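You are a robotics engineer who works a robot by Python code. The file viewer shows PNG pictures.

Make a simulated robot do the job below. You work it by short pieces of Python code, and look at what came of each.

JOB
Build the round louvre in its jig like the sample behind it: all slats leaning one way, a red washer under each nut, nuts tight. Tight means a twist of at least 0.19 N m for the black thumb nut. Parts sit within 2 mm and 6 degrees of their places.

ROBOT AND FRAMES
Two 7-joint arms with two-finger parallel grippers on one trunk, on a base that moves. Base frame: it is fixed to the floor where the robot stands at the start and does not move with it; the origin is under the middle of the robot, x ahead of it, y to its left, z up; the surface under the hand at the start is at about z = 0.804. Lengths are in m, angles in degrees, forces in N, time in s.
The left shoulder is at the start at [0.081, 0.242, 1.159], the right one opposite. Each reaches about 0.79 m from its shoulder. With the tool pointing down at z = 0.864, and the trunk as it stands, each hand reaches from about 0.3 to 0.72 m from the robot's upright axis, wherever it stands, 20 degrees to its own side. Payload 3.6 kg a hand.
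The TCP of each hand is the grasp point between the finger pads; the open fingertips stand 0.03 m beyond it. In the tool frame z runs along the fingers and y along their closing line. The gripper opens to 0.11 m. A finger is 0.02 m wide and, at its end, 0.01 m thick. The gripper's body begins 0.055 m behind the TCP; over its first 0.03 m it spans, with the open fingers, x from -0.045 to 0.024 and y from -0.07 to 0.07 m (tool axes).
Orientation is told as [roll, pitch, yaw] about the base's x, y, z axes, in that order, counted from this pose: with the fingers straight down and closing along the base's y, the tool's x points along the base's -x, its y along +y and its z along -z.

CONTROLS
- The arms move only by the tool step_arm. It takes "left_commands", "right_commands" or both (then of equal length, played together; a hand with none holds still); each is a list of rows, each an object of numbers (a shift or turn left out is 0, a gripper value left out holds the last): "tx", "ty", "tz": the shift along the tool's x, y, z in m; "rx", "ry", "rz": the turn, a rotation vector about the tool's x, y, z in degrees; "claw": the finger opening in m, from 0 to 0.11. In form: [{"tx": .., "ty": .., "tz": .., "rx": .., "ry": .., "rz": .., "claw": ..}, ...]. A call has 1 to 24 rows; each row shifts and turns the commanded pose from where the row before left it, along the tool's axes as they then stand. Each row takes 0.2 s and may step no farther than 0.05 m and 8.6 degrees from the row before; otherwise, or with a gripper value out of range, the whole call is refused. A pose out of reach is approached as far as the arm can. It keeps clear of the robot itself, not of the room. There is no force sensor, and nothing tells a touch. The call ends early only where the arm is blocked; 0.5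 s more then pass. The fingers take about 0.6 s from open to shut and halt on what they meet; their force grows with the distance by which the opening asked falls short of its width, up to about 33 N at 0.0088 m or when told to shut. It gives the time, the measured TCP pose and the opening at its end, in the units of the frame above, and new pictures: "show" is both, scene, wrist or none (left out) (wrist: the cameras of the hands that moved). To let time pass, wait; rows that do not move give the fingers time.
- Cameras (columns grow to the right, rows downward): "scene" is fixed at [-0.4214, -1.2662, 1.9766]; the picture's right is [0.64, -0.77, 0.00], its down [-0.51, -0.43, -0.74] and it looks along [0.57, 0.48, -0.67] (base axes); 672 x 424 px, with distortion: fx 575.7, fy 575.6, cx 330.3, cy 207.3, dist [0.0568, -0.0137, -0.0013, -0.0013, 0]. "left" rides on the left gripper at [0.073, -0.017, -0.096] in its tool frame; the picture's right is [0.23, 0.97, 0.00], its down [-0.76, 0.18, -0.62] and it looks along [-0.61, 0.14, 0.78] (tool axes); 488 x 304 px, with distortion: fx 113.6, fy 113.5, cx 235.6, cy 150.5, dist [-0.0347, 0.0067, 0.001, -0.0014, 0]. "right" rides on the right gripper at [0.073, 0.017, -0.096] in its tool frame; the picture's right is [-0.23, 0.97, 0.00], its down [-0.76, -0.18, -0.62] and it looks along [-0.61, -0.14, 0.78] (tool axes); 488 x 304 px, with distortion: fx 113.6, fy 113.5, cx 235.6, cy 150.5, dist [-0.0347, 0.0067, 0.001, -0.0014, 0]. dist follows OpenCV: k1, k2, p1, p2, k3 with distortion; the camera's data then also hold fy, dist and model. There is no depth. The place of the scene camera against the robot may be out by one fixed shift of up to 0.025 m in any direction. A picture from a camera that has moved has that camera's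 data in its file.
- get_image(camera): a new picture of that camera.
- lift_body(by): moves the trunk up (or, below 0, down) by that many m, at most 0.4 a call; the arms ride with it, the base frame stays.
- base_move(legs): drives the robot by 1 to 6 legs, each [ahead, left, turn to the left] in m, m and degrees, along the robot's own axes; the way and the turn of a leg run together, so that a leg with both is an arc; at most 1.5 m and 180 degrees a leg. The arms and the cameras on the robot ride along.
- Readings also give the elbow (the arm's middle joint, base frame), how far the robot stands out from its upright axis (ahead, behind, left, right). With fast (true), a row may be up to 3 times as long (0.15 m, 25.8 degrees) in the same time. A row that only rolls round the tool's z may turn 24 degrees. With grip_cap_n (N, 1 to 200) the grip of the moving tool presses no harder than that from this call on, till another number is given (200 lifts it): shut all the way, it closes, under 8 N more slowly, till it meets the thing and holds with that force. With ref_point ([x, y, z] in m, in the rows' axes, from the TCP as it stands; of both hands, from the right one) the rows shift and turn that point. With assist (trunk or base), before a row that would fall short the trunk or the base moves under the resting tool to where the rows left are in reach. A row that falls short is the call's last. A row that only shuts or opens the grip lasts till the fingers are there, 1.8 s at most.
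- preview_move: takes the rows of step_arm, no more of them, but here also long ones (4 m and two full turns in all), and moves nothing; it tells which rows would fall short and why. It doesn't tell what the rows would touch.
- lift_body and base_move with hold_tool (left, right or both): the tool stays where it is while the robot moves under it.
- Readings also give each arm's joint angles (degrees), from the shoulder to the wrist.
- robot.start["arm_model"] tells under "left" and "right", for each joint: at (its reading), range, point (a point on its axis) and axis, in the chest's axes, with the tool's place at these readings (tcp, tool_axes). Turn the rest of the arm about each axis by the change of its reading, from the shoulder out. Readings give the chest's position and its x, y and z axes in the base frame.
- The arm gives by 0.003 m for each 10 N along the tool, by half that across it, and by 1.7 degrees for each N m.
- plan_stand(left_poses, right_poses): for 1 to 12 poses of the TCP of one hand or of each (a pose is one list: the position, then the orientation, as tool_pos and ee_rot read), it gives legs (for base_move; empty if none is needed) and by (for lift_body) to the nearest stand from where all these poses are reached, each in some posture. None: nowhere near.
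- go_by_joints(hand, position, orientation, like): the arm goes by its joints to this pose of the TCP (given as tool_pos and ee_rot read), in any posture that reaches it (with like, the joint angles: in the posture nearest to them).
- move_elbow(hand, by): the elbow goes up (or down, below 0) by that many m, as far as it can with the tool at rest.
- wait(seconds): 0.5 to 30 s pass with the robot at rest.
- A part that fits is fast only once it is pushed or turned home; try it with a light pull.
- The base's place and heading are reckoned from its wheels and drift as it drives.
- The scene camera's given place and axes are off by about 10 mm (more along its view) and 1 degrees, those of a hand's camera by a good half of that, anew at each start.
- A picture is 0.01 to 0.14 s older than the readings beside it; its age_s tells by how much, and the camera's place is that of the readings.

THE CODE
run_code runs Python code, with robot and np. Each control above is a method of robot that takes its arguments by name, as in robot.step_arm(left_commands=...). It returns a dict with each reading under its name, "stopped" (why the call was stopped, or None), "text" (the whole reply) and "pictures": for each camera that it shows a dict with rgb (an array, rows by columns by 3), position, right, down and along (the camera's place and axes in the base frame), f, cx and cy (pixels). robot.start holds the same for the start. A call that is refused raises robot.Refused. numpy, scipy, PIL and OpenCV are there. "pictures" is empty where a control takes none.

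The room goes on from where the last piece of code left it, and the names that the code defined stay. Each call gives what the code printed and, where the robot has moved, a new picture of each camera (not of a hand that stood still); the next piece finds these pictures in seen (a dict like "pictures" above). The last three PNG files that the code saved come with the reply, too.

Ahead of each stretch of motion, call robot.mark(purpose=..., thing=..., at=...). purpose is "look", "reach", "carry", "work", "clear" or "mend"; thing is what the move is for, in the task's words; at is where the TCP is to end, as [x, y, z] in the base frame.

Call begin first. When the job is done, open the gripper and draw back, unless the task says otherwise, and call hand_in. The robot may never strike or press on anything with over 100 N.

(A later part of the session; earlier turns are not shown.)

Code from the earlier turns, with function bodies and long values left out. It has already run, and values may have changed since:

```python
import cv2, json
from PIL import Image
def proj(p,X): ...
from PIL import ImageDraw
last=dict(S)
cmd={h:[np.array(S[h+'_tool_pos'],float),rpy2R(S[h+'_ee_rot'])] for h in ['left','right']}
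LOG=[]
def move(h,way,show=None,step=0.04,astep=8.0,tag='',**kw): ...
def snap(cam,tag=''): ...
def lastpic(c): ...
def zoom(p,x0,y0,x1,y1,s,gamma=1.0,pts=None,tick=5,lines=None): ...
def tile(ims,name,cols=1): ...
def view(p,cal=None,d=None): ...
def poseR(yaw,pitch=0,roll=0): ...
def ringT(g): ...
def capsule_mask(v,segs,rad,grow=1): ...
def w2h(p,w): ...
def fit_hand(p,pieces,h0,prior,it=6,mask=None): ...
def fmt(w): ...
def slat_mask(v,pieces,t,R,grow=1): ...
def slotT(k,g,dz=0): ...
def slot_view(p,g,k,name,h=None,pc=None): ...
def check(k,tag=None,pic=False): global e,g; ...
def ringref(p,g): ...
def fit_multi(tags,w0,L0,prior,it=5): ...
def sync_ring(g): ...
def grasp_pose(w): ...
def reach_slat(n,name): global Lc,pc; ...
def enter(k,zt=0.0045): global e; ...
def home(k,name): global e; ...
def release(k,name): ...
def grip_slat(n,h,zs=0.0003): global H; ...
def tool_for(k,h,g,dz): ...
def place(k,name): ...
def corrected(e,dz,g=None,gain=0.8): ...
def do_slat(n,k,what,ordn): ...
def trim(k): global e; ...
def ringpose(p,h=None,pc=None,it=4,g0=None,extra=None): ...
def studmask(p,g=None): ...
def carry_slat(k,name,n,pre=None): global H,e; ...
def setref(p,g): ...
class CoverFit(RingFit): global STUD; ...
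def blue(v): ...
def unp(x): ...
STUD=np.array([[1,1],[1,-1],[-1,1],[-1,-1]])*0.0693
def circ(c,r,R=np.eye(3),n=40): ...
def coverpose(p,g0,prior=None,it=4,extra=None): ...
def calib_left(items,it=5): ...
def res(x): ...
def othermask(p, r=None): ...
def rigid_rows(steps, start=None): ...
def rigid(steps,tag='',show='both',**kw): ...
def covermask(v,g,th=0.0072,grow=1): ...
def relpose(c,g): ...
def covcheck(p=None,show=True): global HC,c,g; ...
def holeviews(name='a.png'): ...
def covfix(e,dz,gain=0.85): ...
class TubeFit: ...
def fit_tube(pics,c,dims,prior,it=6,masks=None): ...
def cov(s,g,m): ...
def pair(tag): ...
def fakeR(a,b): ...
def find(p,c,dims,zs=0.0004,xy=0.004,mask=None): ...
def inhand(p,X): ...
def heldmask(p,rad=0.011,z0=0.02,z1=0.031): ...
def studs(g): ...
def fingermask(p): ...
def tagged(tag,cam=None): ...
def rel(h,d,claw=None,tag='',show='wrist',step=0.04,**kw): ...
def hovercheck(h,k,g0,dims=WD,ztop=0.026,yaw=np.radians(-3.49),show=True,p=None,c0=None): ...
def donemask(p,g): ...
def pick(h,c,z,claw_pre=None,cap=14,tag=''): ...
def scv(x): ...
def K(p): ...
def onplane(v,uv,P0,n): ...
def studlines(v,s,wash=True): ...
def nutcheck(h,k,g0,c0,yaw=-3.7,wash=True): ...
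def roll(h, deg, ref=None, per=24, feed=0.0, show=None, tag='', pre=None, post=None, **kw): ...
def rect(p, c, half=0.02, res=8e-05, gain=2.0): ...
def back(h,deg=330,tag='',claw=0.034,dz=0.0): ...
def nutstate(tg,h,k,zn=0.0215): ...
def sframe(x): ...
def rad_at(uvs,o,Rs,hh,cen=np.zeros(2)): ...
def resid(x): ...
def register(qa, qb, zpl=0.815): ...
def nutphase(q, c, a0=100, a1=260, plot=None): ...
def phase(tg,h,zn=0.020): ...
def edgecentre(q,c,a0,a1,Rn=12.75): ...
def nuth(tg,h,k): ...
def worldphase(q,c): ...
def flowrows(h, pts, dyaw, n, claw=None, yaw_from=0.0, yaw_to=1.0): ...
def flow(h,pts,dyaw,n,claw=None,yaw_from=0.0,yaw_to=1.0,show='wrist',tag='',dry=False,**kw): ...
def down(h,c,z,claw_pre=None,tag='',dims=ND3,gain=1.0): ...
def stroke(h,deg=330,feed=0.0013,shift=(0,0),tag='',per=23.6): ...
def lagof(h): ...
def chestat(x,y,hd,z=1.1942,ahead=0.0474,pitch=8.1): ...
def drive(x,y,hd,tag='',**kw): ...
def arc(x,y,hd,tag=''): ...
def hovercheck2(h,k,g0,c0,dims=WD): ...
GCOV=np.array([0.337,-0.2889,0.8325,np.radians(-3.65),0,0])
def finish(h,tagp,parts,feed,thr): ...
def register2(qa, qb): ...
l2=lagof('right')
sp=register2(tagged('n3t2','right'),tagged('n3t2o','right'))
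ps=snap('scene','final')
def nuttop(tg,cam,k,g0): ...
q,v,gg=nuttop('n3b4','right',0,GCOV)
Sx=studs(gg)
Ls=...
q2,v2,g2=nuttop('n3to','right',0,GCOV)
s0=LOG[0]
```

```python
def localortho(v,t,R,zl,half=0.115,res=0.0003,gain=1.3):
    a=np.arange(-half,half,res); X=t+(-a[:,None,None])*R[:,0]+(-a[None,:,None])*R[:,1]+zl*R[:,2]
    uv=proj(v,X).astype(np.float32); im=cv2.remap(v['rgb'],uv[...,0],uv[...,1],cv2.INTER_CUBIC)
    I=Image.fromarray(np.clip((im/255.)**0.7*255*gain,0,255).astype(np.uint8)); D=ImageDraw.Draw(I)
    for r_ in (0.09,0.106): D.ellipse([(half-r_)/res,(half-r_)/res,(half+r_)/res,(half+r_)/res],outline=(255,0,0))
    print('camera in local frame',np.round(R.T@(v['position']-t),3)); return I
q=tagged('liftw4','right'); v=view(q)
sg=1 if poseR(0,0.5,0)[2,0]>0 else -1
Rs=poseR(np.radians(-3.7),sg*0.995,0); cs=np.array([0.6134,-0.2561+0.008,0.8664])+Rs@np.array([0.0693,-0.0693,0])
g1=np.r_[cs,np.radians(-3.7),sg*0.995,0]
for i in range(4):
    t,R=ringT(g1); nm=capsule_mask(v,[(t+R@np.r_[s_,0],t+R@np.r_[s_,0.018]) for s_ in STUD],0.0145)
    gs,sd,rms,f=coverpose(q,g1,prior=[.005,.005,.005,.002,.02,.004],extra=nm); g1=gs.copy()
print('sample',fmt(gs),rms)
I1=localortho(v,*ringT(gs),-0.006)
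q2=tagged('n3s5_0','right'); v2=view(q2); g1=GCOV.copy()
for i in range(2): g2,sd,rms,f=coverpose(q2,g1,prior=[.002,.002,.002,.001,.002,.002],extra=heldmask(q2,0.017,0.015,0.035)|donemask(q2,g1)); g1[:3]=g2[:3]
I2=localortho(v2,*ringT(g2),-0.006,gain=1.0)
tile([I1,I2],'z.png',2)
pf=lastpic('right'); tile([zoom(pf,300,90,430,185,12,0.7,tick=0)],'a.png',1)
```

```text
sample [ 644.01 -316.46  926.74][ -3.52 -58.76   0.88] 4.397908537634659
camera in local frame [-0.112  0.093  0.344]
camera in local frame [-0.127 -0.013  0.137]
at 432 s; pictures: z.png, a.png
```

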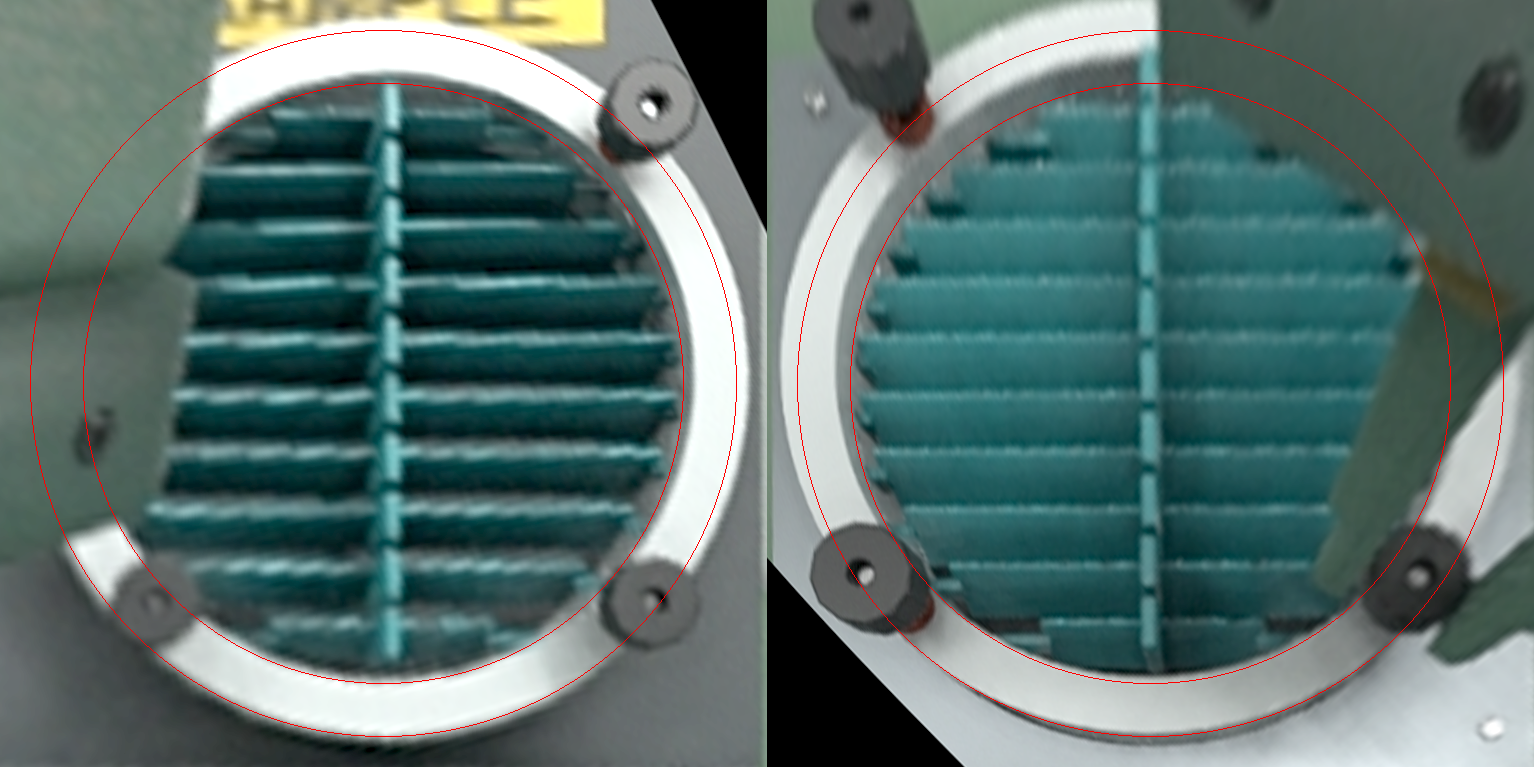

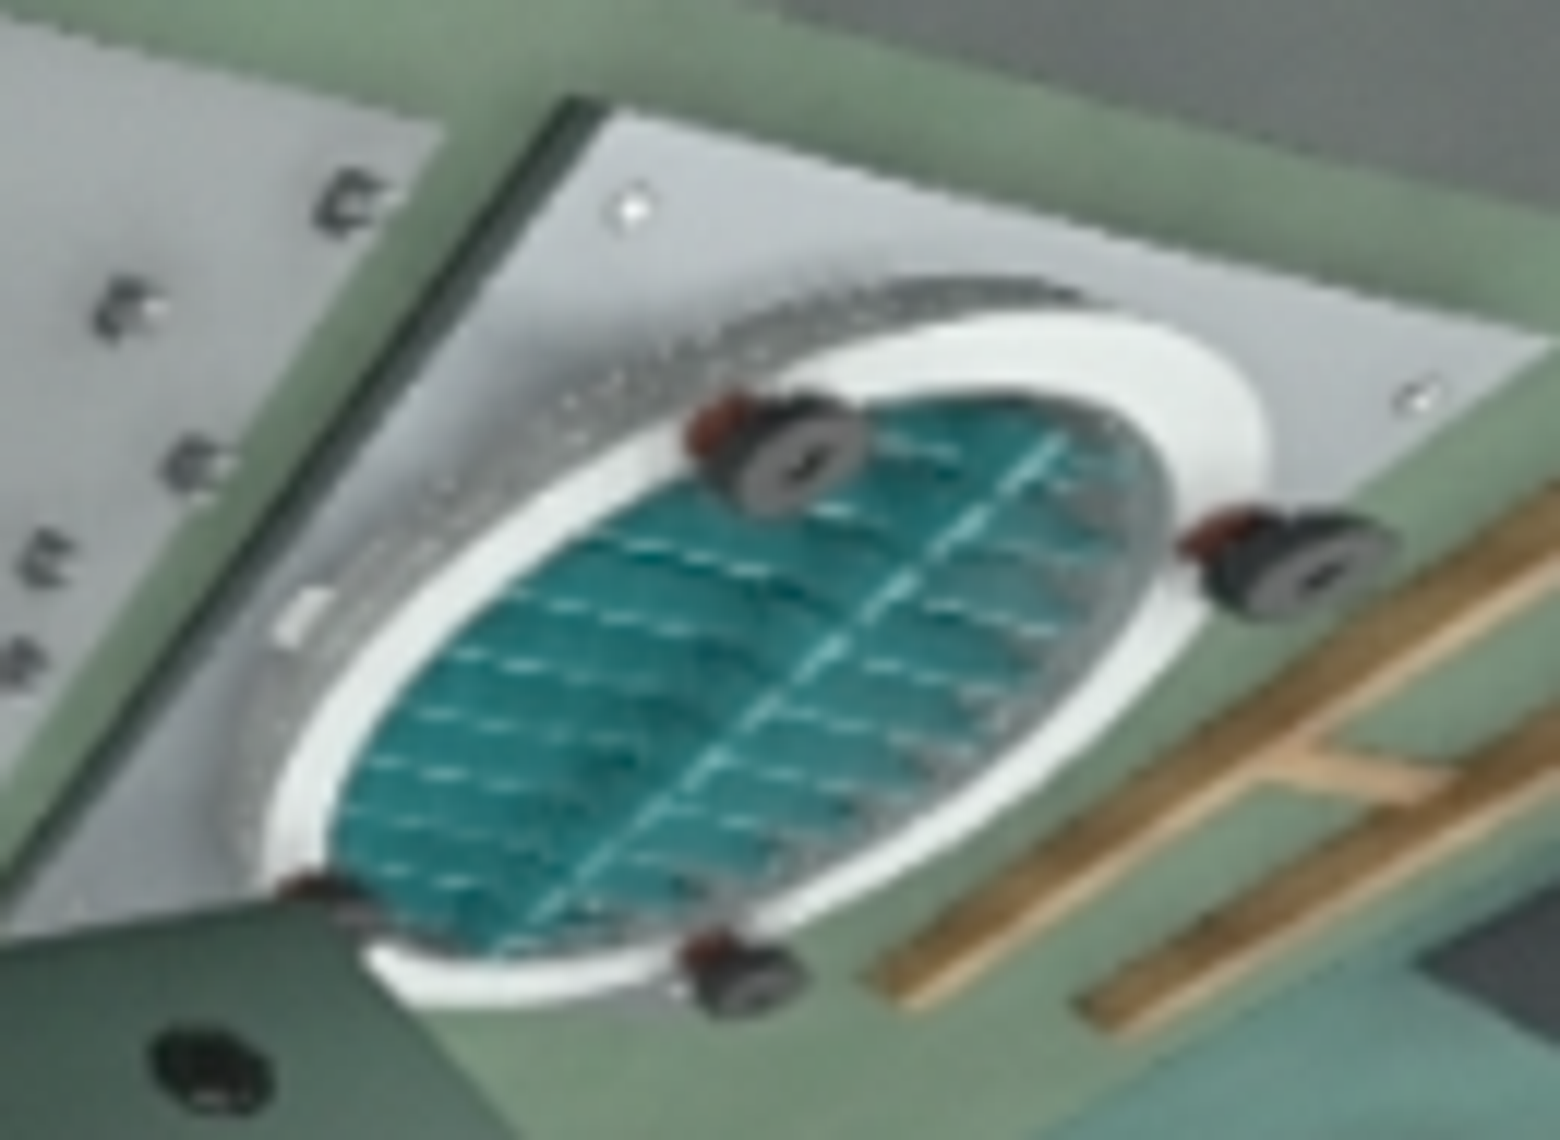

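Request:
hand_in()

```text
Handed in.
```

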